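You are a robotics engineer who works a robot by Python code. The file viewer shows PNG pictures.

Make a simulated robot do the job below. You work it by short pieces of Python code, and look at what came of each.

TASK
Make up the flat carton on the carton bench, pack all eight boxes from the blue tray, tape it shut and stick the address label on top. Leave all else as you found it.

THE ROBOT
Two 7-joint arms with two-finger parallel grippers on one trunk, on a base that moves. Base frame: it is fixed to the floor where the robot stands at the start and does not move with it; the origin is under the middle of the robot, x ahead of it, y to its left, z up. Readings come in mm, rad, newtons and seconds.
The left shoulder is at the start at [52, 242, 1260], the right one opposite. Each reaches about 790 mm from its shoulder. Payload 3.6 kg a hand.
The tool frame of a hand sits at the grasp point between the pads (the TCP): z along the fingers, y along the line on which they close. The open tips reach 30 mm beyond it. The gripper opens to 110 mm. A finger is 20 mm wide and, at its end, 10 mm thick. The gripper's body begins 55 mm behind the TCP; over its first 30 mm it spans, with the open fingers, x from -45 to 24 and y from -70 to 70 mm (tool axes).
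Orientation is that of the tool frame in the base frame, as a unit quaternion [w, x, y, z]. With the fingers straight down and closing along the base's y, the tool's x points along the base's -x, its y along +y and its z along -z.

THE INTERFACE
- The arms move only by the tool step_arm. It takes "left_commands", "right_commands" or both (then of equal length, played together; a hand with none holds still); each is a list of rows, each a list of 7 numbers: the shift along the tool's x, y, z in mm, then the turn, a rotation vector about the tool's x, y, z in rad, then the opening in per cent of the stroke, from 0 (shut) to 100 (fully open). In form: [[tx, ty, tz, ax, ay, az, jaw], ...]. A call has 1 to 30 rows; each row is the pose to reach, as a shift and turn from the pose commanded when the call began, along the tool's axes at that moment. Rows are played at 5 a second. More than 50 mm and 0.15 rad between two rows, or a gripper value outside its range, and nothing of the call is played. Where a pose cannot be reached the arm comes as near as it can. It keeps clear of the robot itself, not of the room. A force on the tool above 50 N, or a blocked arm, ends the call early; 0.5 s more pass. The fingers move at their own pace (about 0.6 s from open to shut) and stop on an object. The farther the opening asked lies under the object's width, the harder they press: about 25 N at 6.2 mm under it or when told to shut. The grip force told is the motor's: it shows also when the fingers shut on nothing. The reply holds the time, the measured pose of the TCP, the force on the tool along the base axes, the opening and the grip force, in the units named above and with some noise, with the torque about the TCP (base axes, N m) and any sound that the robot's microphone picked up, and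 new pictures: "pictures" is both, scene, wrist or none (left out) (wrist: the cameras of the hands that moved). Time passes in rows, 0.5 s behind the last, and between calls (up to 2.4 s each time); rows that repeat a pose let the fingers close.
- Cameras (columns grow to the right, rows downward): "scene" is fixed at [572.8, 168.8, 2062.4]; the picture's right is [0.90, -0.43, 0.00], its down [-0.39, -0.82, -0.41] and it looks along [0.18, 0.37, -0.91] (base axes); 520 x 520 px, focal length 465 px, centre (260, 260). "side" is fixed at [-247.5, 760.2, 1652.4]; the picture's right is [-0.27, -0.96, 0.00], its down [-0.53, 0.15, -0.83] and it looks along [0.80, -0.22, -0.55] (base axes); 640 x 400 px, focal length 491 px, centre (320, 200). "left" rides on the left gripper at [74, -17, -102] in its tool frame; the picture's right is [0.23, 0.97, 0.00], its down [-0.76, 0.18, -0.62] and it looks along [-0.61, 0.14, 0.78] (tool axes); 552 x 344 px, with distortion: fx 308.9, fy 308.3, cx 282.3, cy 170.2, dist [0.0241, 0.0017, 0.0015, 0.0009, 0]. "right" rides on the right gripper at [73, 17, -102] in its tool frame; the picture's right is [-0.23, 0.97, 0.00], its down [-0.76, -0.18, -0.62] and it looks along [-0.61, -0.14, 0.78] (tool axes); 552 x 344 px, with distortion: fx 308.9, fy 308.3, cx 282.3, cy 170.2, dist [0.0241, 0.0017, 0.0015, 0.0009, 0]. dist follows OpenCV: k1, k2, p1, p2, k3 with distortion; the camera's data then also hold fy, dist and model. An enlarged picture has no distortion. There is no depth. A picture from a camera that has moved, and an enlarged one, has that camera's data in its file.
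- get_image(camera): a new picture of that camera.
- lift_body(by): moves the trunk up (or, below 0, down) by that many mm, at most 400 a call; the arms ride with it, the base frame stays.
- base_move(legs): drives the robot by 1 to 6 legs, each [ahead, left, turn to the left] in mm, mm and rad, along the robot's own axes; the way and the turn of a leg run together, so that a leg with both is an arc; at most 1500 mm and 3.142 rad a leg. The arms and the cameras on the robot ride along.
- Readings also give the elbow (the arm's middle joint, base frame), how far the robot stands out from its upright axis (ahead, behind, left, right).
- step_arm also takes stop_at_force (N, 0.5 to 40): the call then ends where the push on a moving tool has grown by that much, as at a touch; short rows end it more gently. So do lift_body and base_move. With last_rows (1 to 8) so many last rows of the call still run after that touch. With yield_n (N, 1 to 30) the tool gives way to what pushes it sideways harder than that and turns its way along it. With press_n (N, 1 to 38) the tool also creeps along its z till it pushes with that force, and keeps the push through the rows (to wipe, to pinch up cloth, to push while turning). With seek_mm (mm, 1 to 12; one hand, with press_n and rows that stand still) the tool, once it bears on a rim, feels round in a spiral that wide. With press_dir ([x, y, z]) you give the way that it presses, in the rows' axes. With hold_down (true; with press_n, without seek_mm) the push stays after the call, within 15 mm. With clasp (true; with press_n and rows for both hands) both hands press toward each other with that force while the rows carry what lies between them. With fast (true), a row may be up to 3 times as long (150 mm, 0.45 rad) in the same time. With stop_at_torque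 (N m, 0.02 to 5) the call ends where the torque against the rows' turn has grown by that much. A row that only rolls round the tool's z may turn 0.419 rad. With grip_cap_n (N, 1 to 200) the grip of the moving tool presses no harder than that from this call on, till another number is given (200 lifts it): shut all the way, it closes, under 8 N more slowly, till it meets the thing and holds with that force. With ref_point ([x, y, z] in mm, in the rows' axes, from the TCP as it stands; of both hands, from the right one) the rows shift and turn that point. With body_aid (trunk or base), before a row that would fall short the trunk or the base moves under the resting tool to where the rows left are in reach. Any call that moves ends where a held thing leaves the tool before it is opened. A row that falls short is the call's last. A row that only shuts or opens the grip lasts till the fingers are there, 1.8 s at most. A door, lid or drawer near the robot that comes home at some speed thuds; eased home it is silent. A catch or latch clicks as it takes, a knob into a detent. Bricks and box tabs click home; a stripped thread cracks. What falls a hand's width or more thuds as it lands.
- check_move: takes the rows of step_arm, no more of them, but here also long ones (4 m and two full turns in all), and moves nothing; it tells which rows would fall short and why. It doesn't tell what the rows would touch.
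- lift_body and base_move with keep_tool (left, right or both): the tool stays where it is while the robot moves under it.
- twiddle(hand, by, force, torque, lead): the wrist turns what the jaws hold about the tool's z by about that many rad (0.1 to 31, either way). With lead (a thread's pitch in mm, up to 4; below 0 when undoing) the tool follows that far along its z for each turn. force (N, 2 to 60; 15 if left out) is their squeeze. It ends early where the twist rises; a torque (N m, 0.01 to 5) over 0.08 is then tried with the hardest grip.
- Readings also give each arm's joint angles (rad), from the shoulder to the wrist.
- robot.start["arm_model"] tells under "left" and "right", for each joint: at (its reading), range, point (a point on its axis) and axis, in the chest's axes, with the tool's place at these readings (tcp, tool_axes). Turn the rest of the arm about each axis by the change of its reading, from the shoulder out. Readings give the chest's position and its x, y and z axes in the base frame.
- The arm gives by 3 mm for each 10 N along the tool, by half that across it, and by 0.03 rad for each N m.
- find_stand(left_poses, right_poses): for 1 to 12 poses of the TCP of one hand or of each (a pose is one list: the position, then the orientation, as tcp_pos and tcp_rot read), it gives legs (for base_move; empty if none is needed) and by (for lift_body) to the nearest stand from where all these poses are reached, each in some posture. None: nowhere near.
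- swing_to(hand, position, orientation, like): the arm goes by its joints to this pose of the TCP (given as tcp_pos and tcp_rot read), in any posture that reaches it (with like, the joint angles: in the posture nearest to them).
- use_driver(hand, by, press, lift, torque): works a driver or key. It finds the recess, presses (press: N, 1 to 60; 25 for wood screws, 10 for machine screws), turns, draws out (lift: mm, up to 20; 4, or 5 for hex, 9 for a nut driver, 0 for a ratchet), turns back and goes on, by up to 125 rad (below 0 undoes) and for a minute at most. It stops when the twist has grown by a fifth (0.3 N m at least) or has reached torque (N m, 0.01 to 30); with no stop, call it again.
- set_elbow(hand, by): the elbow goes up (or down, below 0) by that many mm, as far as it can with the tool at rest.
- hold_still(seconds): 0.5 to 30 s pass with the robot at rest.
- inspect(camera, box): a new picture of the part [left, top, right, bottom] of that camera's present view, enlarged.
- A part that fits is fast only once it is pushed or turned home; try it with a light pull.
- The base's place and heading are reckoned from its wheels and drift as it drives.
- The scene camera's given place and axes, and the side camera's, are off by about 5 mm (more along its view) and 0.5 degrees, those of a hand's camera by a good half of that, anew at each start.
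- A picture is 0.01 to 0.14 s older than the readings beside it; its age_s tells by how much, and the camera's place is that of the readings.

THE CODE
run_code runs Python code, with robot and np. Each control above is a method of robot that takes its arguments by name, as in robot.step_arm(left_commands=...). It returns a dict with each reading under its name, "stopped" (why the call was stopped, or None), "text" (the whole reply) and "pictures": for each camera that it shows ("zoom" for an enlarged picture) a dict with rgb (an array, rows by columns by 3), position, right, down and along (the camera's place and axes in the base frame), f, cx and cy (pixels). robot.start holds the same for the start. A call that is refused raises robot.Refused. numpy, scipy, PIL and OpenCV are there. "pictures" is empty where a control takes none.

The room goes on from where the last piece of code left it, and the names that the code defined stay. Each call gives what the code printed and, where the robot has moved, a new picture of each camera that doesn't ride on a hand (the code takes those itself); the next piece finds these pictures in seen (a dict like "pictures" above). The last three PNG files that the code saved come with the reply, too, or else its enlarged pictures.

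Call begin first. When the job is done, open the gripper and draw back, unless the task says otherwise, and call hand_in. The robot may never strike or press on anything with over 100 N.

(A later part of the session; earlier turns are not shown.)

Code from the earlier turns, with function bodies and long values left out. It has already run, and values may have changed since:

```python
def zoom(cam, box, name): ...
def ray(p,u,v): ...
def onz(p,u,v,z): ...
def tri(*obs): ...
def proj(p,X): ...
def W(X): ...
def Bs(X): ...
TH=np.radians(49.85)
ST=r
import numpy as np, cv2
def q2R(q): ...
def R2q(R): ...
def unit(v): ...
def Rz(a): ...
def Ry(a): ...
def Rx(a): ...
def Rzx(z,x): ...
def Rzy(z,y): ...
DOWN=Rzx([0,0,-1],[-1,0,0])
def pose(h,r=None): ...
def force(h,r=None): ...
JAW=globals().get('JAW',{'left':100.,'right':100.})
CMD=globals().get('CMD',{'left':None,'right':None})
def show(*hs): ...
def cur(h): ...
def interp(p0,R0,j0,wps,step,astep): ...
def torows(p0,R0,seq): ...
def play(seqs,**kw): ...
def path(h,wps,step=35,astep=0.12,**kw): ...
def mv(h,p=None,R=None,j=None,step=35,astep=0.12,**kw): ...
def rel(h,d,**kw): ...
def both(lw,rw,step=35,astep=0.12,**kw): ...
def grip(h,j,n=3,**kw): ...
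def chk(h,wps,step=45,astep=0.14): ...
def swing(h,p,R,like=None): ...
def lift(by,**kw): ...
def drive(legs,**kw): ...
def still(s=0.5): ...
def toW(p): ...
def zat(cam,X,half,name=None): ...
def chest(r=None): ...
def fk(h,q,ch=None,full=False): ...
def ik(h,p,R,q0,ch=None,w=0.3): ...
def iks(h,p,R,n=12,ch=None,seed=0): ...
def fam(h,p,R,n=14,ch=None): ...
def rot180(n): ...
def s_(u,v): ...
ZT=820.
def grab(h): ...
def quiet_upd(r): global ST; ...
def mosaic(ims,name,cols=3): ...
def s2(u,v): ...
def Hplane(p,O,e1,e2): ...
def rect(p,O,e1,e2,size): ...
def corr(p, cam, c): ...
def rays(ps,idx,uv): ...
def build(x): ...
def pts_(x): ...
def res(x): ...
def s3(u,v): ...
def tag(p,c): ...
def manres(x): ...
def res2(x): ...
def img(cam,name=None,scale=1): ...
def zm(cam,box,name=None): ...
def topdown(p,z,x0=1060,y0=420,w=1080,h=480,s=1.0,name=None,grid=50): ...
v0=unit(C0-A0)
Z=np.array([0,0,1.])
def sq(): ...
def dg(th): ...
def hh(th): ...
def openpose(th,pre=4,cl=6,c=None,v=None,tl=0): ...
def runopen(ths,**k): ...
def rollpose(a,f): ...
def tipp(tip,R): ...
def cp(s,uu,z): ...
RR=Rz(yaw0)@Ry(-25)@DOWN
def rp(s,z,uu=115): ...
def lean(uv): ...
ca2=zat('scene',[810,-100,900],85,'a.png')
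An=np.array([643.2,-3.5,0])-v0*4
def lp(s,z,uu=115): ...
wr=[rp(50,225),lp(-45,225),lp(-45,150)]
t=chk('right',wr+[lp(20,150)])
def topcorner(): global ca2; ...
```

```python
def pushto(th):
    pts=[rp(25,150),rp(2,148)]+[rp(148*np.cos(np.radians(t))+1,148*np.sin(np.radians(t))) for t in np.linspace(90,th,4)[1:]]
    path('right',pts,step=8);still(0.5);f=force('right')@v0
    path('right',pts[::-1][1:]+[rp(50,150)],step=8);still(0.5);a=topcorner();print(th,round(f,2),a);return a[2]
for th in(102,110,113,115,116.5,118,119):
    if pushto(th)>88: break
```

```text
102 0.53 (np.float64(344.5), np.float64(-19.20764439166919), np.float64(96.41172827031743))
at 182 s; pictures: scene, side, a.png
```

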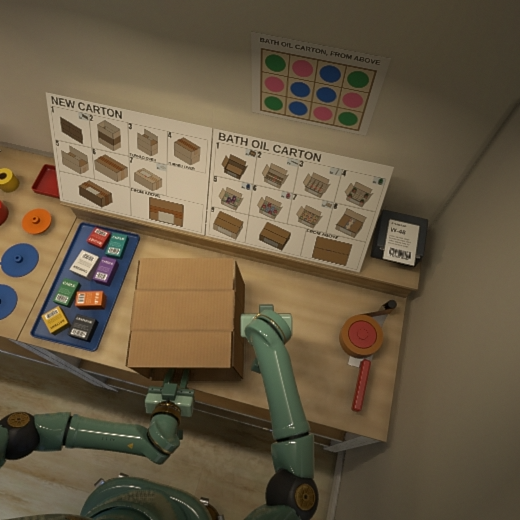

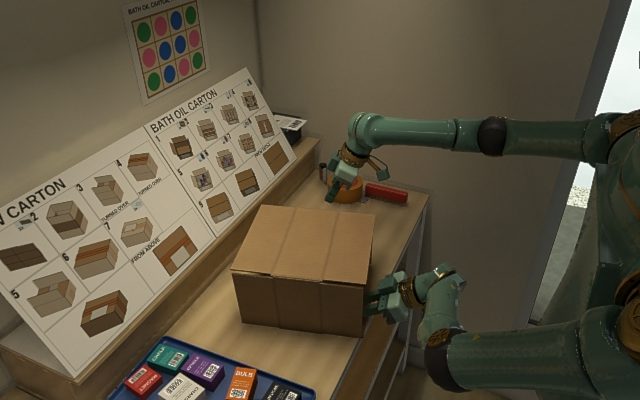

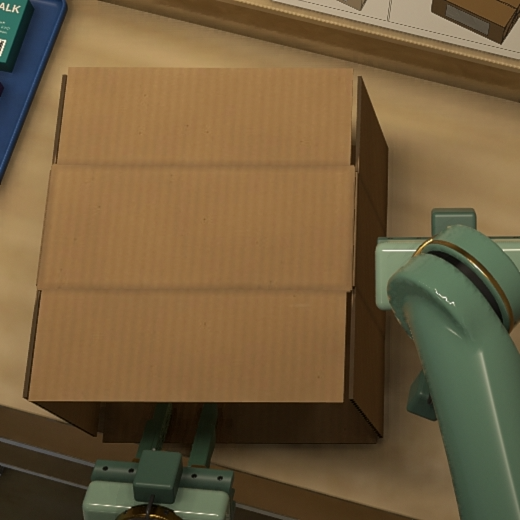

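```python
def gunR(phi,T):
    T=unit(T);s,c=np.sin(np.radians(phi)),np.cos(np.radians(phi))
    a=-(s*T+c*Z);b=-c*T+s*Z
    return np.c_[a,b,np.cross(a,b)]
def gripTF(tilt,ag=-215,bg=41,cg=0):
    # tool pose in the gun frame (origin roller centre), same as picking it up where it lies
    return np.array([ag,bg,cg],float),Ry(-tilt)@DOWN
def toolfor(roller,phi,T,TF):
    G=gunR(phi,T);return np.array(roller,float)+G@TF[0],G@TF[1]
def tapepath(c,T,top):
    T=unit(T);c=np.array([c[0],c[1],0.])
    return [(c-T*132+Z*(top-50),-10),(c-T*132+Z*top,-10),(c-T*120+Z*(top+12),10),(c+Z*(top+12),25),(c+T*120+Z*(top+12),45),(c+T*132+Z*top,60),(c+T*132+Z*(top-50),60),(c+T*132+Z*(top-50),25)]
def segd(p1,q1,p2,q2):
    t=np.linspace(0,1,15)[:,None];a=p1+(q1-p1)*t;b=p2+(q2-p2)*t
    return np.min(np.linalg.norm(a[:,None]-b[None],axis=2))
def caps(h,q,ch):
    p,R,pts=fk(h,q,ch,True);return [(pts[1],pts[3],60),(pts[3],pts[5],52),(pts[5],p-R[:,2]*70,55)]
def armgap(ql,qr,ch): return min(segd(a,b,c,d)-r1-r2 for a,b,r1 in caps('left',ql,ch) for c,d,r2 in caps('right',qr,ch))
ch0=chest();bx0=W([*ST['robot x, y, heading'][:2],0])
def layout(bx,by,c,hd,top,tilt,dz=0,ly=-20,lp_=80):
    ch=(ch0[0]+[bx-bx0[0],by-bx0[1],dz],ch0[1]);T=Rz(hd)@[1,0,0];TF=gripTF(tilt)
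    n=np.cross(T,Z);Rl=Rz(hd-90+ly)@Ry(-lp_)@DOWN
    ql,el=ik('left',np.array([c[0],c[1],top+12])-n*(86-25)-Rl[:,2]*30,Rl,np.array([0.6,0.1,-1.4,1.5,0,-1.5,2.1]),ch)
    print('layout',bx,by,c,hd,top,tilt,'left',ql,round(el,1),fk('left',ql,ch,True)[2][3].round(0),fk('left',ql,ch,True)[2][5].round(0))
    q=np.array([1.5,0.8,-1.3,2.0,1.5,-1.8,1.5])
    for ro,ph in tapepath(c,T,top):
        p,R=toolfor(ro,ph,T,TF);q,e=ik('right',p,R,q,ch)
        pts=fk('right',q,ch,True)[2]
        print('   ',ph,q,round(e,1),'elb',pts[3].round(0),'wr',pts[5].round(0),'gap',round(armgap(ql,q,ch)))
layout(230,-2,(770,-150),90,1007,40)
layout(230,-2,(770,-150),90,923,40)
layout(230,-2,(790,-150),80,1007,40,dz=80)
```

```text
layout 230 -2 (770, -150) 90 1007 40 left [ 0.86  0.01 -1.52  1.72 -0.11 -1.56  1.84] 0.0 [ 501.  213. 1039.] [ 505.  -76. 1057.]
    -10 [ 1.5   1.32 -1.32  2.02  1.36 -1.1  -1.93] 0.0 elb [ 385. -540. 1251.] wr [ 624. -381. 1282.] gap 209
    -10 [ 1.6   1.3  -1.27  1.99  1.52 -1.24 -1.95] 0.0 elb [ 391. -538. 1263.] wr [ 624. -381. 1332.] gap 231
    10 [ 1.8   0.99 -1.4   2.07  1.49 -1.77 -1.62] 0.0 elb [ 474. -490. 1292.] wr [ 624. -252. 1358.] gap 194
    25 [ 1.98  0.36 -1.67  1.86  1.68 -2.14 -1.18] 0.0 elb [ 569. -328. 1353.] wr [ 624.  -45. 1342.] gap 149
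    45 [ 1.74 -0.37 -1.57  1.08  1.59 -2.53 -1.3 ] 1.1 elb [ 561. -104. 1282.] wr [ 624.  178. 1286.] gap 112
    60 [ 1.52 -0.37 -1.57  1.14  1.35 -2.64 -1.42] 64.0 elb [ 559. -104. 1222.] wr [ 605.  181. 1216.] gap 58
    60 [ 1.38 -0.37 -1.57  1.11  1.14 -2.56 -1.48] 65.6 elb [ 551. -104. 1183.] wr [ 604.  180. 1168.] gap 18
    25 [ 1.35 -0.12 -1.17  1.51  1.29 -2.68 -1.18] 0.0 elb [ 577. -179. 1178.] wr [ 624.   87. 1280.] gap 40
layout 230 -2 (770, -150) 90 923 40 left [ 0.8  -0.   -1.63  1.49 -0.29 -1.43  2.02] 0.0 [ 485.  208. 1024.] [505. -76. 973.]
    -10 [ 1.54  1.32 -1.65  2.    1.03 -0.84 -1.81] 0.0 elb [ 387. -539. 1246.] wr [ 624. -381. 1198.] gap 209
    -10 [ 1.65  1.33 -1.6   2.02  1.23 -0.95 -1.88] 0.0 elb [ 383. -541. 1258.] wr [ 624. -381. 1248.] gap 238
    10 [ 1.78  1.02 -1.66  2.13  1.22 -1.55 -1.53] 0.0 elb [ 468. -495. 1280.] wr [ 624. -252. 1274.] gap 194
    25 [ 1.69  0.37 -1.61  1.9   1.47 -2.24 -1.11] 0.0 elb [ 582. -331. 1267.] wr [ 624.  -45. 1258.] gap 149
    45 [ 1.49 -0.37 -1.57  1.07  1.31 -2.47 -1.31] 1.8 elb [ 558. -104. 1214.] wr [ 624.  177. 1203.] gap 110
    60 [ 1.29 -0.37 -1.57  1.08  1.   -2.49 -1.53] 67.5 elb [ 543. -104. 1159.] wr [ 602.  178. 1136.] gap 50
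    60 [ 1.17 -0.37 -1.57  1.02  0.8  -2.36 -1.6 ] 71.9 elb [ 528. -104. 1128.] wr [ 599.  174. 1090.] gap 21
    25 [ 1.13 -0.12 -1.19  1.49  0.9  -2.43 -1.38] 0.0 elb [ 552. -181. 1116.] wr [ 624.   87. 1196.] gap 60
layout 230 -2 (790, -150) 80 1007 40 left [ 0.91  0.12 -1.66  1.55 -0.33 -1.16  1.97] 0.0 [ 509.  248. 1125.] [ 542.  -31. 1057.]
    -10 [ 1.55  1.31 -1.65  2.11  0.94 -1.08 -1.45] 0.0 elb [ 389. -538. 1326.] wr [ 607. -352. 1282.] gap 209
    -10 [ 1.66  1.32 -1.6   2.13  1.13 -1.18 -1.52] 0.0 elb [ 386. -540. 1339.] wr [ 607. -352. 1332.] gap 238
    10 [ 1.82  0.93 -1.7   2.1   1.32 -1.78 -1.26] 0.0 elb [ 489. -478. 1369.] wr [ 629. -225. 1358.] gap 194
    25 [ 1.8   0.26 -1.73  1.68  1.58 -2.2  -1.02] 0.0 elb [ 588. -298. 1379.] wr [ 665.  -21. 1342.] gap 149
    45 [ 1.53 -0.37 -1.57  0.86  1.22 -2.28 -1.45] 40.4 elb [ 559. -104. 1305.] wr [ 682.  158. 1290.] gap 134
    60 [ 1.37 -0.37 -1.57  0.89  0.98 -2.3  -1.62] 107.0 elb [ 550. -104. 1261.] wr [ 661.  161. 1229.] gap 77
    60 [ 1.27 -0.37 -1.57  0.85  0.83 -2.21 -1.64] 112.8 elb [ 540. -104. 1234.] wr [ 657.  156. 1186.] gap 44
    25 [ 1.3  -0.22 -1.24  1.1   0.91 -2.26 -1.36] 0.0 elb [ 564. -150. 1243.] wr [ 688.  109. 1280.] gap 99
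at 182 s; pictures: none, as the robot has not moved
```

```python
layout(260,60,(770,-200),90,1007,25,ly=-35)
layout(260,60,(770,-200),90,923,25,ly=-35)
layout(260,30,(790,-220),105,1007,30,ly=-45)
layout(260,30,(790,-220),105,923,30,ly=-45)
```

```text
layout 260 60 (770, -200) 90 1007 25 left [ 0.97 -0.19 -1.62  1.49 -0.11 -1.28  1.8 ] 0.0 [ 542.  213. 1067.] [ 531.  -76. 1057.]
    -10 [ 1.3   1.65 -1.3   2.    1.06 -0.5  -2.13] 0.0 elb [ 319. -496. 1266.] wr [ 598. -424. 1241.] gap 203
    -10 [ 1.37  1.64 -1.2   1.99  1.32 -0.66 -2.26] 0.0 elb [ 318. -496. 1269.] wr [ 598. -424. 1291.] gap 203
    10 [ 1.47  1.44 -1.16  2.23  1.1  -1.24 -1.95] 0.0 elb [ 378. -489. 1259.] wr [ 598. -309. 1317.] gap 190
    25 [ 1.62  0.83 -1.36  2.3   1.22 -2.14 -1.41] 0.0 elb [ 544. -393. 1257.] wr [ 598. -112. 1304.] gap 125
    45 [ 1.83  0.1  -1.73  1.88  1.61 -2.61 -0.98] 0.0 elb [ 621. -184. 1308.] wr [ 598.  100. 1257.] gap 95
    60 [ 1.74 -0.15 -1.87  1.61  1.62 -2.69 -1.06] 0.0 elb [ 615. -109. 1276.] wr [ 598.  167. 1190.] gap 26
    60 [ 1.64 -0.17 -1.94  1.56  1.5  -2.62 -1.05] 0.0 elb [ 614. -102. 1245.] wr [ 598.  167. 1140.] gap -13
    25 [ 1.72  0.37 -1.69  2.09  1.31 -2.34 -0.93] 0.0 elb [ 613. -268. 1275.] wr [ 598.   20. 1242.] gap 85
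layout 260 60 (770, -200) 90 923 25 left [ 0.87 -0.22 -1.73  1.24 -0.35 -1.14  1.98] 0.0 [ 518.  204. 1045.] [531. -76. 973.]
    -10 [ 1.21  1.59 -1.47  1.94  0.38 -0.33 -1.61] 0.0 elb [ 334. -495. 1252.] wr [ 598. -424. 1157.] gap 212
    -10 [ 1.24  1.63 -1.34  1.98  0.83 -0.42 -1.97] 0.0 elb [ 323. -496. 1262.] wr [ 598. -424. 1207.] gap 239
    10 [ 1.31  1.46 -1.3   2.24  0.73 -1.07 -1.78] 0.0 elb [ 372. -490. 1246.] wr [ 598. -309. 1233.] gap 190
    25 [ 1.32  0.83 -1.35  2.31  0.89 -2.07 -1.44] 0.0 elb [ 533. -393. 1188.] wr [ 598. -112. 1220.] gap 125
    45 [ 1.14  0.09 -1.36  1.83  0.86 -2.65 -1.46] 0.0 elb [ 587. -183. 1110.] wr [ 598.  100. 1173.] gap 49
    60 [ 1.16 -0.1  -1.56  1.51  0.8  -2.62 -1.51] 0.0 elb [ 581. -122. 1113.] wr [ 598.  167. 1106.] gap -8
    60 [ 1.14 -0.12 -1.68  1.4   0.75 -2.49 -1.47] 0.0 elb [ 575. -117. 1104.] wr [ 598.  167. 1056.] gap -26
    25 [ 1.14  0.36 -1.39  2.04  0.77 -2.33 -1.29] 0.0 elb [ 576. -266. 1115.] wr [ 598.   20. 1158.] gap 65
layout 260 30 (790, -220) 105 1007 30 left [ 0.96 -0.26 -1.59  1.36 -0.12 -1.31  1.83] 0.0 [ 536.  162. 1071.] [ 543. -127. 1057.]
    -10 [ 0.83  1.24 -0.52  1.58  1.79 -0.91 -2.96] 0.0 elb [ 408. -503. 1192.] wr [ 690. -481. 1255.] gap 203
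    -10 [ 0.97  1.23 -0.52  1.57  1.83 -1.07 -2.87] 0.0 elb [ 419. -502. 1205.] wr [ 690. -481. 1305.] gap 203
    10 [ 1.04  1.18 -0.57  1.95  1.39 -1.28 -2.51] 0.0 elb [ 434. -495. 1203.] wr [ 659. -366. 1331.] gap 199
    25 [ 1.23  0.78 -0.85  2.28  1.19 -2.01 -1.93] 0.0 elb [ 536. -416. 1178.] wr [ 607. -172. 1317.] gap 127
    45 [ 1.66  0.19 -1.55  2.12  1.59 -2.73 -1.09] 0.0 elb [ 623. -243. 1263.] wr [ 551.   37. 1267.] gap 86
    60 [ 1.77 -0.09 -1.86  1.92  1.75 -2.82 -0.9 ] 0.0 elb [ 619. -157. 1287.] wr [ 533.  104. 1198.] gap 11
    60 [ 1.65 -0.1  -1.93  1.87  1.61 -2.79 -0.9 ] 0.0 elb [ 619. -153. 1248.] wr [ 533.  104. 1148.] gap -31
    25 [ 1.7   0.48 -1.63  2.26  1.21 -2.11 -1.22] 0.0 elb [ 601. -332. 1270.] wr [ 573.  -44. 1255.] gap 80
layout 260 30 (790, -220) 105 923 30 left [ 0.88 -0.31 -1.72  1.09 -0.33 -1.17  2.04] 0.0 [ 513.  149. 1054.] [ 543. -127.  973.]
    -10 [ 0.5   1.05 -0.22  1.59  1.57 -0.92 -2.97] 13.7 elb [ 403. -479. 1123.] wr [ 687. -469. 1177.] gap 219
    -10 [ 0.58  1.   -0.11  1.57  1.65 -1.12 -2.97] 0.0 elb [ 417. -474. 1123.] wr [ 690. -481. 1221.] gap 239
    10 [ 0.57  0.94 -0.17  1.98  1.2  -1.3  -2.66] 0.0 elb [ 424. -463. 1108.] wr [ 659. -366. 1247.] gap 199
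    25 [ 0.68  0.51 -0.5   2.3   0.78 -1.94 -2.32] 0.0 elb [ 487. -354. 1043.] wr [ 607. -172. 1233.] gap 101
    45 [ 0.73  0.03 -1.05  2.08  0.29 -2.3  -2.22] 0.0 elb [ 510. -197. 1018.] wr [ 551.   37. 1183.] gap -25
    60 [ 0.75 -0.05 -1.3   1.83  0.14 -2.32 -2.19] 0.0 elb [ 509. -169. 1021.] wr [ 533.  104. 1114.] gap -43
    60 [ 0.73 -0.02 -1.38  1.73  0.08 -2.23 -2.1 ] 0.0 elb [ 502. -179. 1014.] wr [ 533.  104. 1064.] gap -80
    25 [ 0.67  0.28 -0.92  2.21  0.45 -2.04 -2.06] 0.0 elb [ 496. -275. 1015.] wr [ 573.  -44. 1171.] gap 12
at 182 s; pictures: none, as the robot has not moved
```

```python
def layoutL(bx,by,c,hd,top,tilt,dz=0,far=False,q0=[1.7,0.0,-1.6,1.4,1.5,-2.0,1.5]):
    ch=(ch0[0]+[bx-bx0[0],by-bx0[1],dz],ch0[1]);T=Rz(hd)@[1,0,0];TF=gripTF(tilt)
    n=np.cross(T,Z)
    if far:
        Rr=Rz(hd-5)@Ry(-50)@DOWN;tip=np.array([c[0],c[1],top+8])+n*65-T*40
    else:
        Rr=Rz(hd-90+25)@Ry(-78)@DOWN;tip=np.array([c[0],c[1],top+12])-n*61-T*30
    qr,er=ik('right',tip-Rr[:,2]*30,Rr,np.array([0.7,0.5,-1.4,1.7,0.2,-1.5,1.7]),ch)
    print('layout',bx,by,c,hd,top,tilt,'right',qr,round(er,1),fk('right',qr,ch,True)[2][3].round(0),fk('right',qr,ch,True)[2][5].round(0))
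    q=np.array(q0)
    for ro,ph in tapepath(c,T,top):
        p,R=toolfor(ro,ph,T,TF);q,e=ik('left',p,R,q,ch)
        pts=fk('left',q,ch,True)[2]
        print('   ',ph,q,round(e,1),'elb',pts[3].round(0),'wr',pts[5].round(0),'gap',round(armgap(q,qr,ch)))
layoutL(230,-60,(770,-20),90,1007,40)
layoutL(230,-60,(770,-20),90,923,40)
layoutL(260,-60,(770,-20),90,1007,40,far=True)
layoutL(230,-2,(770,0),90,923,40)
```

```text
layout 230 -60 (770, -20) 90 1007 40 right [ 0.83  0.5  -1.43  2.12 -0.1  -1.33  1.7 ] 0.0 [ 478. -428. 1050.] [ 514. -141. 1065.]
    -10 [ 1.72 -0.37 -1.57  1.08  1.37 -1.93 -1.16] 7.4 elb [ 561.   40. 1278.] wr [ 623. -242. 1282.] gap 121
    -10 [ 1.86 -0.37 -1.57  1.06  1.51 -1.93 -1.19] 8.6 elb [ 555.   40. 1317.] wr [ 622. -241. 1331.] gap 162
    10 [ 1.84  0.03 -1.46  1.56  1.46 -1.84 -0.97] 0.0 elb [ 589.  163. 1318.] wr [ 624. -122. 1358.] gap 154
    25 [ 1.59  0.66 -1.22  2.04  1.35 -1.62 -1.11] 0.0 elb [ 545.  349. 1253.] wr [ 624.   85. 1342.] gap 180
    45 [ 1.04  1.22 -0.74  2.03  1.51 -0.92 -1.75] 0.0 elb [ 396.  467. 1204.] wr [ 624.  309. 1286.] gap 297
    60 [ 0.65  1.32 -0.56  1.88  1.94 -0.52 -2.31] 0.0 elb [ 352.  479. 1195.] wr [ 624.  384. 1211.] gap 327
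    60 [ 0.52  1.26 -0.54  1.84  1.97 -0.44 -2.49] 0.0 elb [ 350.  474. 1172.] wr [ 624.  384. 1161.] gap 317
    25 [ 1.04  0.94 -0.73  2.12  1.28 -1.46 -1.56] 0.0 elb [ 456.  421. 1161.] wr [ 624.  217. 1280.] gap 228
layout 230 -60 (770, -20) 90 923 40 right [ 0.77  0.48 -1.55  1.9  -0.37 -1.19  1.9 ] 0.0 [ 464. -421. 1035.] [ 514. -141.  981.]
    -10 [ 1.48 -0.37 -1.57  1.07  1.11 -1.89 -1.17] 8.3 elb [ 557.   40. 1210.] wr [ 622. -241. 1198.] gap 126
    -10 [ 1.62 -0.37 -1.57  1.09  1.27 -1.92 -1.15] 7.3 elb [ 561.   40. 1250.] wr [ 623. -242. 1248.] gap 163
    10 [ 1.58  0.04 -1.45  1.61  1.22 -1.86 -0.95] 0.0 elb [ 594.  164. 1240.] wr [ 624. -122. 1274.] gap 154
    25 [ 1.35  0.67 -1.22  2.07  1.08 -1.54 -1.13] 0.0 elb [ 534.  352. 1190.] wr [ 624.   85. 1258.] gap 180
    45 [ 1.1   1.28 -1.12  2.01  1.23 -0.56 -1.73] 0.0 elb [ 385.  472. 1210.] wr [ 624.  309. 1202.] gap 297
    60 [ 0.56  1.26 -0.69  1.79  2.12 -0.34 -2.72] 0.0 elb [ 352.  473. 1171.] wr [ 624.  384. 1127.] gap 330
    60 [ 0.42  1.15 -0.59  1.71  2.18 -0.36 -2.91] 0.0 elb [ 351.  459. 1133.] wr [ 624.  384. 1077.] gap 317
    25 [ 0.83  0.94 -0.77  2.09  1.02 -1.23 -1.61] 0.0 elb [ 431.  422. 1127.] wr [ 624.  217. 1196.] gap 228
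layout 260 -60 (770, -20) 90 1007 40 right [ 1.31  0.42 -1.3   1.22  2.21 -1.13 -0.64] 0.1 [ 592. -405. 1166.] [ 820. -228. 1156.]
    -10 [ 1.73 -0.37 -1.57  1.18  1.45 -2.05 -1.03] 3.2 elb [ 591.   40. 1280.] wr [ 624. -247. 1282.] gap -32
    -10 [ 1.88 -0.37 -1.57  1.16  1.59 -2.03 -1.06] 4.0 elb [ 584.   40. 1323.] wr [ 624. -246. 1332.] gap 7
    10 [ 1.85  0.04 -1.45  1.67  1.52 -1.93 -0.84] 0.0 elb [ 618.  165. 1322.] wr [ 624. -122. 1358.] gap 78
    25 [ 1.61  0.69 -1.23  2.15  1.38 -1.68 -1.  ] 0.0 elb [ 570.  357. 1258.] wr [ 624.   85. 1342.] gap 182
    45 [ 0.92  1.3  -0.64  2.14  1.49 -0.9  -1.69] 0.0 elb [ 401.  477. 1210.] wr [ 624.  309. 1286.] gap 325
    60 [ 0.51  1.45 -0.5   1.99  2.   -0.38 -2.38] 0.0 elb [ 355.  489. 1224.] wr [ 624.  384. 1211.] gap 363
    60 [ 0.37  1.38 -0.48  1.95  2.04 -0.32 -2.57] 0.0 elb [ 356.  485. 1199.] wr [ 624.  384. 1161.] gap 359
    25 [ 0.98  0.99 -0.68  2.24  1.29 -1.5  -1.49] 0.0 elb [ 471.  431. 1160.] wr [ 624.  217. 1280.] gap 254
layout 230 -2 (770, 0) 90 923 40 right [ 0.76  0.6  -1.54  1.96 -0.42 -1.13  1.91] 0.0 [ 452. -396. 1045.] [ 514. -121.  981.]
    -10 [ 1.48 -0.37 -1.57  1.09  1.08 -1.84 -1.18] 39.7 elb [ 557.   98. 1210.] wr [ 616. -185. 1199.] gap 108
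    -10 [ 1.62 -0.37 -1.57  1.11  1.24 -1.87 -1.17] 38.8 elb [ 561.   98. 1250.] wr [ 616. -186. 1248.] gap 148
    10 [ 1.6  -0.08 -1.46  1.47  1.21 -1.83 -0.96] 0.0 elb [ 589.  184. 1245.] wr [ 624. -102. 1274.] gap 154
    25 [ 1.44  0.56 -1.32  2.02  1.07 -1.56 -1.02] 0.0 elb [ 555.  381. 1206.] wr [ 624.  105. 1258.] gap 180
    45 [ 1.23  1.21 -1.27  2.06  1.03 -0.62 -1.47] 0.0 elb [ 408.  521. 1212.] wr [ 624.  329. 1202.] gap 297
    60 [ 0.81  1.27 -1.    1.87  1.73 -0.2  -2.35] 0.0 elb [ 370.  529. 1184.] wr [ 624.  404. 1127.] gap 330
    60 [ 0.58  1.16 -0.82  1.78  1.9  -0.21 -2.66] 0.0 elb [ 367.  517. 1144.] wr [ 624.  404. 1077.] gap 317
    25 [ 0.91  0.86 -0.88  2.1   0.96 -1.32 -1.49] 0.0 elb [ 455.  461. 1124.] wr [ 624.  237. 1196.] gap 228
at 182 s; pictures: none, as the robot has not moved
```

```python
yaw1=np.degrees(np.arctan2(968.66-706.54,1)*0+np.arctan2(-178.07+247.15,968.66-706.54));print(yaw1)
u0=Rz(yaw1)@[1,0,0];v0=Rz(yaw1)@[0,-1,0]
RP=Rz(yaw1)@Ry(-82)@DOWN
hg=95
sl=1.5-hg*np.tan(np.radians(6.4));sr=sl+238
wl=[(cur('left')[0]+Z*15,None),(cur('left')[0]+Z*40-u0*75,None,45),(tipp(cp(sl,-25,hg),RP),RP,45)]
wr=[rp(60,230),(tipp(cp(sr+70,-20,230),RR),Rz(yaw1)@Ry(-50)@DOWN,45),(tipp(cp(sr+20,-35,hg+30),RP),RP,45),(tipp(cp(sr,-25,hg),RP),RP,45)]
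tl=chk('left',wl);tr=chk('right',wr);print(tl,tr)
if 'short' not in tl+tr:
    path('left',wl,step=25);path('right',wr);show()
    pl=img('left','a.png',2);pr=img('right','b.png',2)
```

```text
14.764218957735837
every row is in reach every row is in reach
L p [585.9  -3.2 918.4] z [0.957, 0.249, -0.147] x [-0.142, -0.038, -0.989] F [1.  0.7 0. ] T [ 0.01 -0.02  0.  ] gap 50.1 g 0.0 elb [ 399.  233. 1000.] q [ 0.68  0.08 -1.66  1.58  0.07 -2.34  2.59]
R p [ 647.7 -233.2  920.1] z [0.956, 0.253, -0.145] x [-0.14, -0.04, -0.989] F [-0.1 -0.1  0.4] T [-0.06  0.01  0.  ] gap 49.5 g 0.0 elb [ 237. -445. 1021.] q [ 0.04  0.75 -0.6   1.9  -0.9  -0.48  1.77]
at 189 s; pictures: scene, side, a.png, b.png
```

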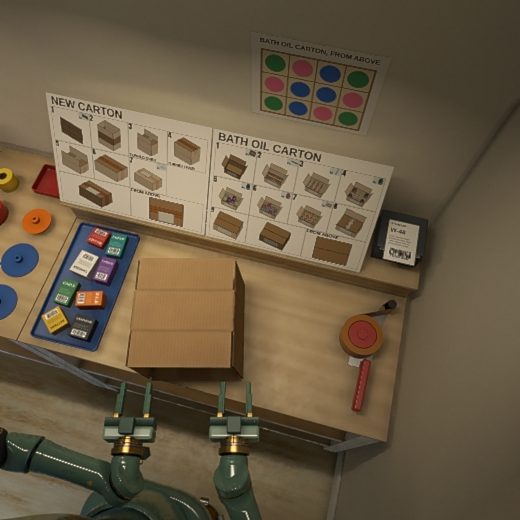

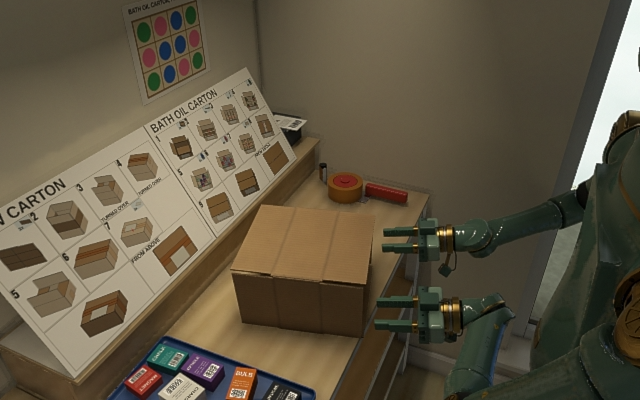

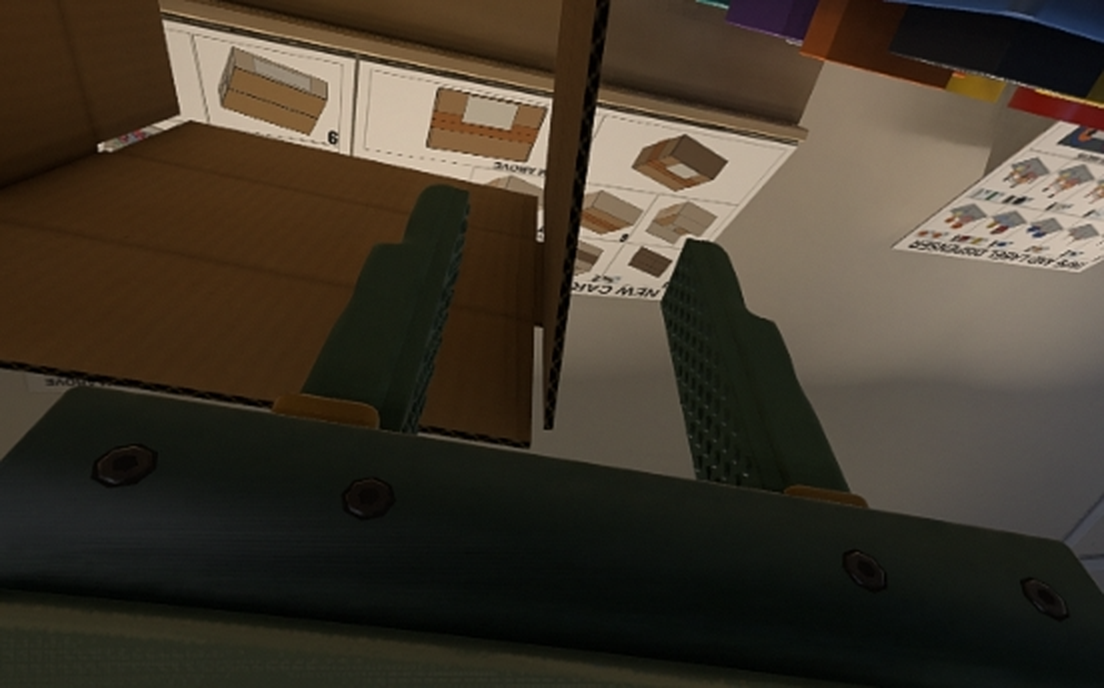

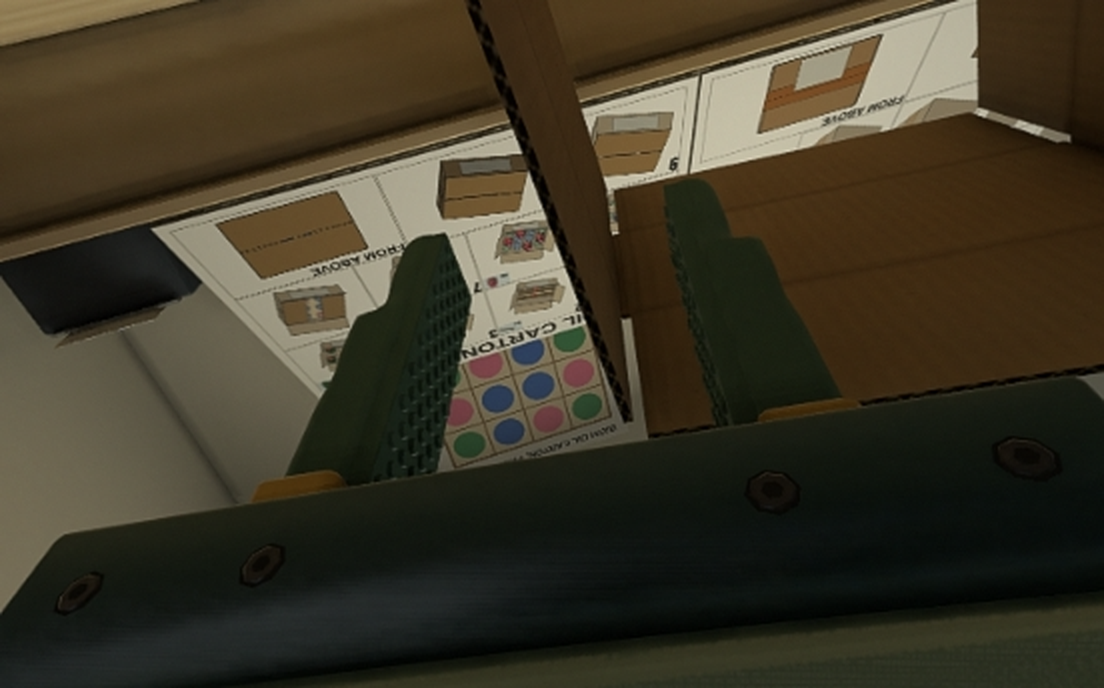

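```python
both([(tipp(cp(sl,60,hg),RP),RP,45)],[(tipp(cp(sr,60,hg),RP),RP,45)],step=15)
both([(tipp(cp(sl+2,60,hg),RP),RP,10)]*2,[(tipp(cp(sr+2,60,hg),RP),RP,10)]*2)
both([(tipp(cp(1.5,60,hg),RP),RP,10)],[(tipp(cp(239.5,60,hg),RP),RP,10)],step=3)
both([(None,None,0)]*4,[(None,None,0)]*4);show()
def cpose(c,yaw,pit): return np.array(c,float),Rz(yaw)@Ry(pit)
c0,Rc0=cpose(cp(120.5,137,86),yaw1,0)
HL=[(Rc0.T@(cur(h)[0]-c0),Rc0.T@cur(h)[1]) for h in('left','right')]
def hands(c,yaw,pit,HL_=None):
    c,Rc=cpose(c,yaw,pit);return [(c+Rc@p,Rc@R) for p,R in (HL_ or HL)]
keys=[(c0+Z*25,yaw1,0)]
for f in np.linspace(0,1,10)[1:]:
    pit=90*f;need=137*np.sin(np.radians(pit))+86*np.cos(np.radians(pit))
    keys.append((np.r_[c0[:2]*(1-f)+np.array([700,-30])*f,ZT+need+25],yaw1*(1-f),pit))
ws=[hands(*k) for k in keys]
print(chk('left',[w[0] for w in ws]),chk('right',[w[1] for w in ws]));print(c0,ws[-1][0][0],ws[-1][1][0])
ca2=zat('scene',[810,-100,900],85,'a.png')
```

```text
L p [673.1   7.7 917.3] z [0.955, 0.26, -0.145] x [-0.14, -0.038, -0.989] F [-1.9  5.6 -0.2] T [-0.05 -0.06  0.3 ] gap 3.0 g 25.3 elb [ 442.  231. 1031.] q [ 0.86  0.07 -1.66  1.4   0.1  -2.09  2.54]
R p [ 735.5 -225.2  919.1] z [0.96, 0.239, -0.147] x [-0.142, -0.04, -0.989] F [ 1.8 -6.   0.2] T [-0.   -0.01 -0.28] gap 3.2 g 24.7 elb [ 310. -410. 1009.] q [ 0.32  0.63 -0.69  1.64 -0.77 -0.4   1.66]
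every row is in reach every row is in reach
[805.33 -81.25 906.  ] [ 713.18   89.   1088.71] [ 713.18 -149.   1088.71]
at 194 s; pictures: scene, side, a.png
```

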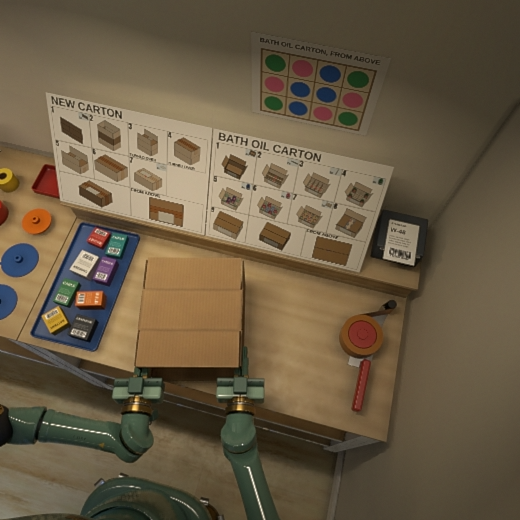

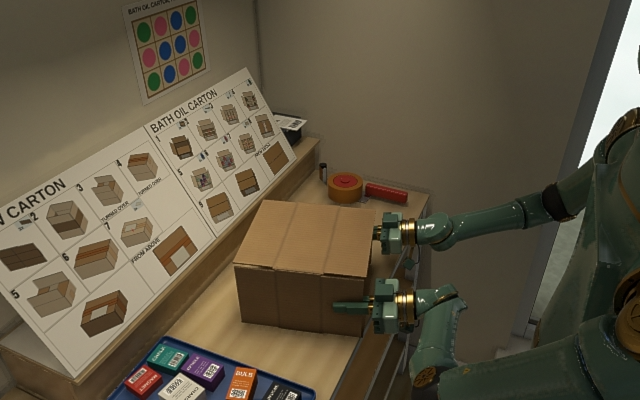

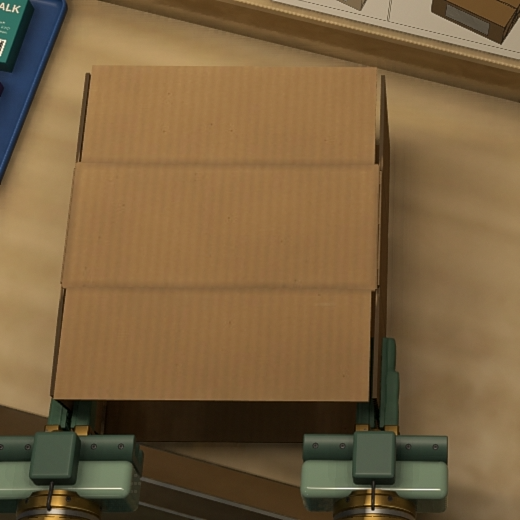

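```python
both([(cur('left')[0]-v0*2.5,None)],[(cur('right')[0]+v0*2.5,None)]);still(0.5);show()
HL=[(Rc0.T@(cur(h)[0]-c0),Rc0.T@cur(h)[1]) for h in('left','right')]
def carry(keys,start,HL_=None,step=12,ast=3.5,**kw):
    seq=[];k0=start
    for k in keys:
        n=int(max(1,np.ceil(np.linalg.norm(np.array(k[0])-k0[0])/step),np.ceil(abs(k[1]-k0[1])/ast),np.ceil(abs(k[2]-k0[2])/ast)))
        for i in range(1,n+1):
            f=i/n;seq.append(hands(np.array(k0[0])*(1-f)+np.array(k[0])*f,k0[1]*(1-f)+k[1]*f,k0[2]*(1-f)+k[2]*f,HL_))
        k0=k
    return play({'left':[(*s[0],JAW['left']) for s in seq],'right':[(*s[1],JAW['right']) for s in seq]},**kw)
carry(keys[:1],(c0,yaw1,0));show()
zat('side',[810,-100,930],100,'a.png')
carry(keys[1:],keys[0]);show()
zat('side',[700,-30,980],110,'b.png');
```

```text
L p [671.    8.3 917.9] z [0.956, 0.255, -0.143] x [-0.138, -0.036, -0.99] F [-0.4  2.   0.2] T [0.01 0.08 0.12] gap 3.0 g 25.2 elb [ 439.  232. 1031.] q [ 0.86  0.08 -1.66  1.41  0.1  -2.08  2.54]
R p [ 735.9 -225.2  919.4] z [0.958, 0.247, -0.145] x [-0.14, -0.04, -0.989] F [-0.1 -1.4 -0.1] T [-0.04  0.07 -0.09] gap 3.2 g 25.2 elb [ 308. -413. 1010.] q [ 0.32  0.64 -0.69  1.64 -0.78 -0.38  1.66]
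L p [671.3  10.1 942.3] z [0.957, 0.251, -0.148] x [-0.143, -0.036, -0.989] F [ 0.   0.  -0.4] T [-0.01  0.    0.01] gap 3.0 g 25.5 elb [ 443.  240. 1035.] q [ 0.87  0.1  -1.62  1.5   0.12 -2.12  2.48]
R p [ 734.3 -225.   944.2] z [0.956, 0.254, -0.149] x [-0.144, -0.039, -0.989] F [0.3 0.6 0.1] T [-0.02  0.14 -0.07] gap 2.8 g 24.9 elb [ 318. -432. 1023.] q [ 0.38  0.71 -0.76  1.72 -0.62 -0.47  1.62]
L p [ 715.2   92.2 1087.6] z [-0.142, -0.002, -0.99] x [-0.99, 0.003, 0.142] F [-0.1  1.9  0.3] T [ 0.08 -0.33  0.04] gap 3.0 g 25.2 elb [ 532.  279. 1206.] q [ 1.44  0.21 -1.09  1.14  2.31 -2.54  1.88]
R p [ 715.2 -151.7 1088.6] z [-0.147, 0.0, -0.989] x [-0.989, 0.003, 0.147] F [-0.7 -1.9 -0.7] T [-0.1   0.32 -0.03] gap 2.8 g 24.6 elb [ 521. -337. 1231.] q [ 1.53  0.38 -1.28  1.22  2.36 -2.36  1.7 ]
at 201 s; pictures: scene, side, a.png, b.png
```

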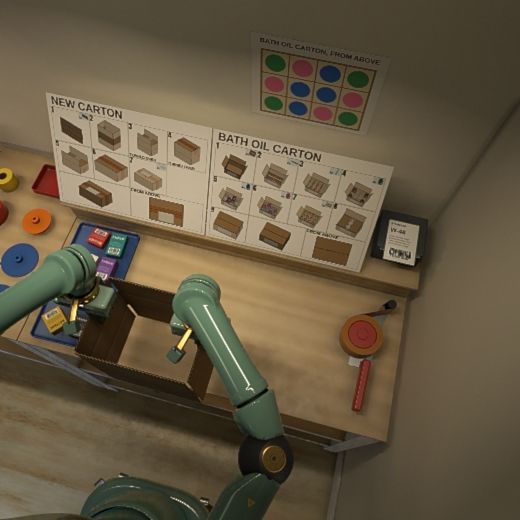

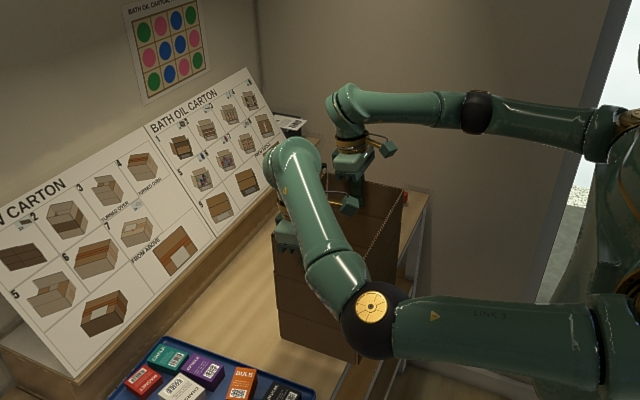

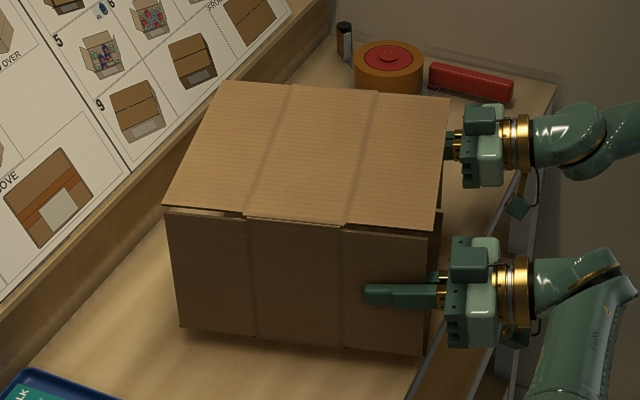

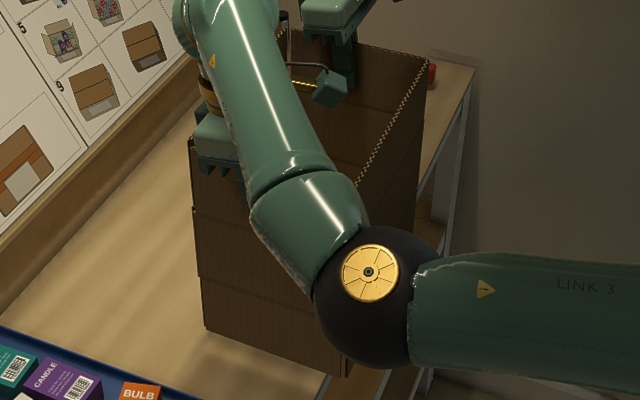

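```python
cL,cR=cur('left'),cur('right');pL0,pR0=pose('left')[0],pose('right')[0]
drive([[75,0,0]]);print(W([*ST['robot x, y, heading'][:2],0]),ST['robot x, y, heading'][2]-TH);show()
dd=(pose('left')[0]+pose('right')[0]-pL0-pR0)/2
CMD['left']=(cL[0]+dd,cL[1]);CMD['right']=(cR[0]+dd,cR[1])
m=(cur('left')[0]+cur('right')[0])/2;d=np.array([783,10,m[2]-12])-m
both([(cur('left')[0]+d,None)],[(cur('right')[0]+d,None)],step=10)
both([(cur('left')[0]-Z*25,None)],[(cur('right')[0]-Z*25,None)],step=2,stop_at_force=3);still(0.5);show()
zat('side',[770,10,900],110,'b.png');zat('scene',[770,10,960],80,'a.png');
```

```text
[249.85   1.44   0.  ] -0.0010466321191733297
L p [ 790.1   91.8 1087.9] z [-0.137, -0.002, -0.991] x [-0.991, 0.006, 0.137] F [-1.4  2.  -0.6] T [ 0.09 -0.28  0.04] gap 3.0 g 25.0 elb [ 609.  280. 1206.] q [ 1.44  0.21 -1.09  1.15  2.31 -2.54  1.88]
R p [ 791.7 -151.7 1089.1] z [-0.143, 0.0, -0.99] x [-0.99, 0.001, 0.143] F [ 0.1 -2.3 -0.8] T [-0.1   0.28 -0.02] gap 2.8 g 24.6 elb [ 598. -337. 1229.] q [ 1.53  0.38 -1.28  1.22  2.36 -2.36  1.7 ]
STOPPED stopped in row 11 (left hand): the force on the tool changed by as much as was asked; the commanded pose now lies on the row's line, as far along as the tool got
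L p [ 785.3  132.1 1060.5] z [-0.14, -0.003, -0.99] x [-0.99, 0.003, 0.14] F [-0.2  0.9 -0.3] T [ 0.01 -0.26  0.04] gap 3.0 g 25.7 elb [ 594.  316. 1191.] q [ 1.38  0.34 -1.11  1.25  2.26 -2.46  1.79]
R p [ 787.3 -112.2 1059.8] z [-0.146, 0.002, -0.989] x [-0.989, 0.0, 0.146] F [-0.6 -0.1 -1.5] T [-0.04  0.27  0.  ] gap 2.8 g 24.8 elb [ 605. -310. 1212.] q [ 1.48  0.3  -1.29  1.2   2.27 -2.28  1.71]
at 209 s; pictures: scene, side, b.png, a.png
```

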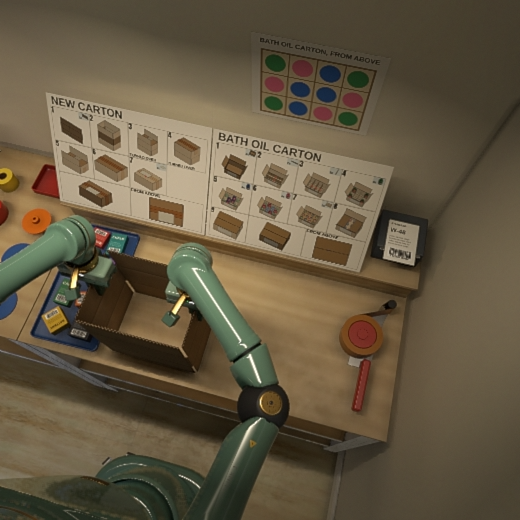

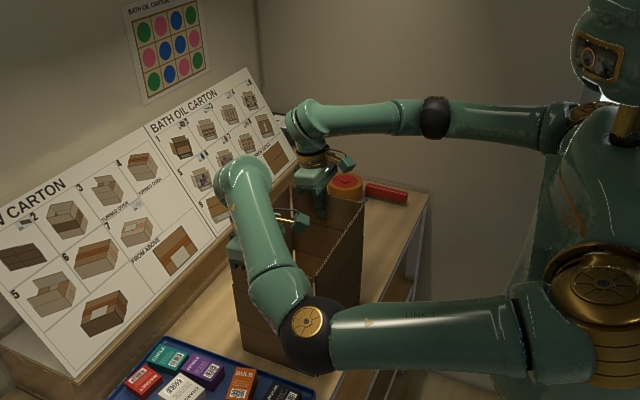

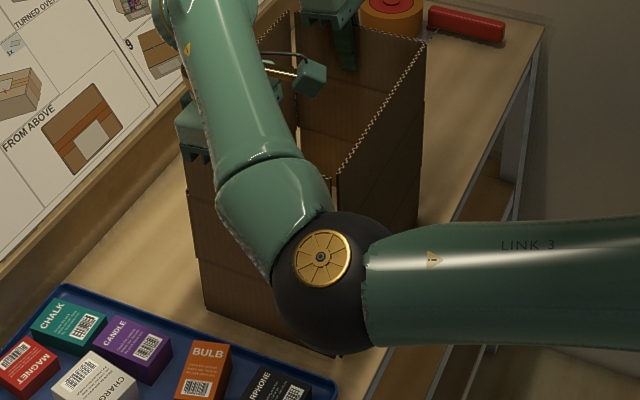

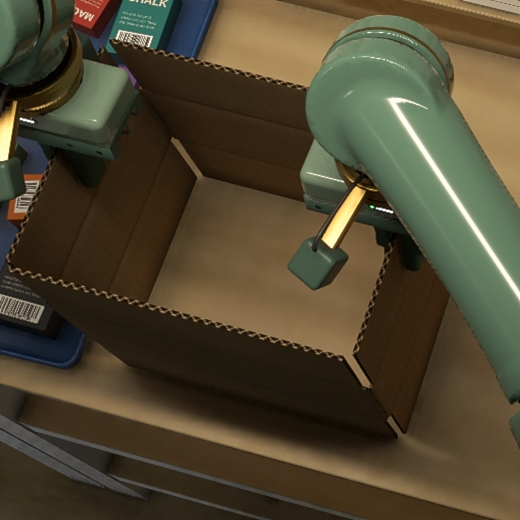

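```python
both([(None,None,25)]*3,[(None,None,25)]*3)
both([(cur('left')[0]+[5,0,85],None)],[(cur('right')[0]+[5,0,85],None)],step=20)
both([([740,380,1150],Ry(-10)@DOWN)],[([720,-330,1130],Ry(-10)@DOWN)]);show()
ca=zat('scene',[770,10,960],80,'a.png');cb=zat('side',[770,10,950],120,'b.png')
```

```text
!! right off by 4.2 mm 0.003 rad
L p [ 737.8  381.4 1149.7] z [0.175, -0.002, -0.985] x [-0.985, 0.004, -0.175] F [-0.4 -0.2  1.2] T [-0.02  0.01  0.03] gap 27.7 g 0.0 elb [ 464.  500. 1222.] q [ 1.33  1.07 -0.88  1.73  2.23 -2.33  1.4 ]
R p [ 716.5 -328.  1131.3] z [0.172, -0.003, -0.985] x [-0.985, -0.001, -0.172] F [ 0.4 -1.1  0.2] T [-0.02 -0.01  0.01] gap 26.9 g 0.0 elb [ 476. -506. 1233.] q [ 1.41  1.07 -1.07  1.91  2.2  -2.2   1.55]
at 214 s; pictures: scene, side, a.png, b.png
```

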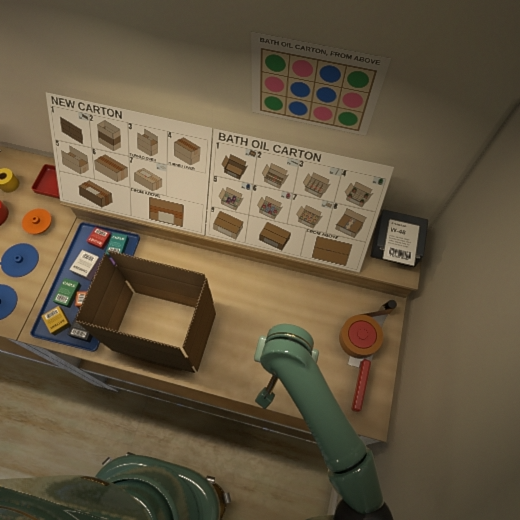

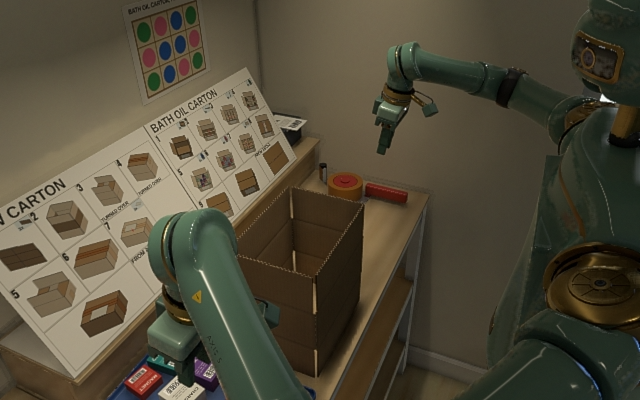

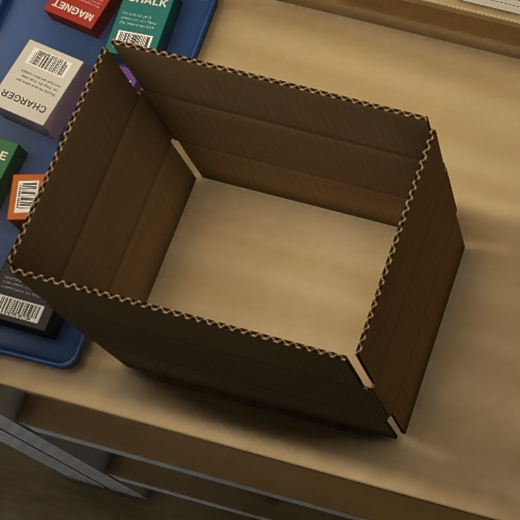

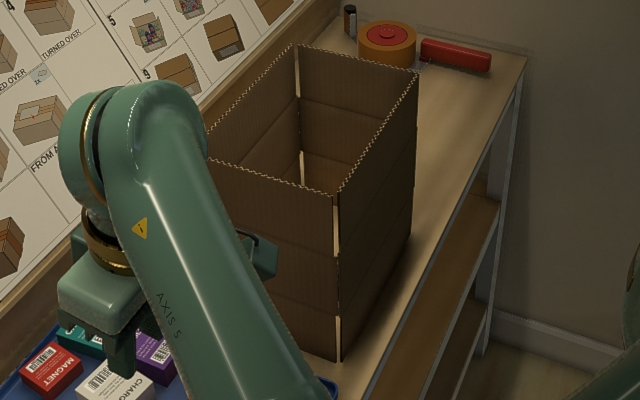

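```python
print(tri((ca,11,269),(cb,339,191)),tri((ca,347,357),(cb,420,73)),tri((ca,428,118),(cb,294,44)),tri((ca,397,437),(cb,409,237)))
i1=topdown(ca,ZT+274,x0=900,y0=170,w=320,h=250,s=0.5,grid=20);i2=topdown(ca,ZT,x0=900,y0=170,w=320,h=250,s=0.5,grid=20)
mosaic([i1,i2],'a.png',2)
for n,uv in dict(nl=(11,269),nr=(347,357),fl=(113,42),fr=(428,118),rf=(435,131),rn=(359,355),lf=(107,48),ln=(10,262)).items(): print(n,onz(ca,*uv,ZT+274))
```

```text
(array([ 689.16,  126.29, 1093.91]), [0.2, 0.2]) (array([ 689.21, -107.66, 1092.84]), [1.4, 1.4]) (array([ 863.05, -107.43, 1091.86]), [1.4, 1.4]) (array([ 692.24, -104.86,  812.96]), [0.4, 0.4])
nl [ 689.37  126.32 1094.  ]
nr [ 690.43 -107.61 1094.  ]
fl [ 861.98  125.48 1094.  ]
fr [ 863.66 -107.49 1094.  ]
rf [ 855.62 -115.1  1094.  ]
rn [ 693.66 -114.69 1094.  ]
lf [ 856.51  127.76 1094.  ]
ln [ 693.65  128.94 1094.  ]
at 214 s; pictures: a.png
```

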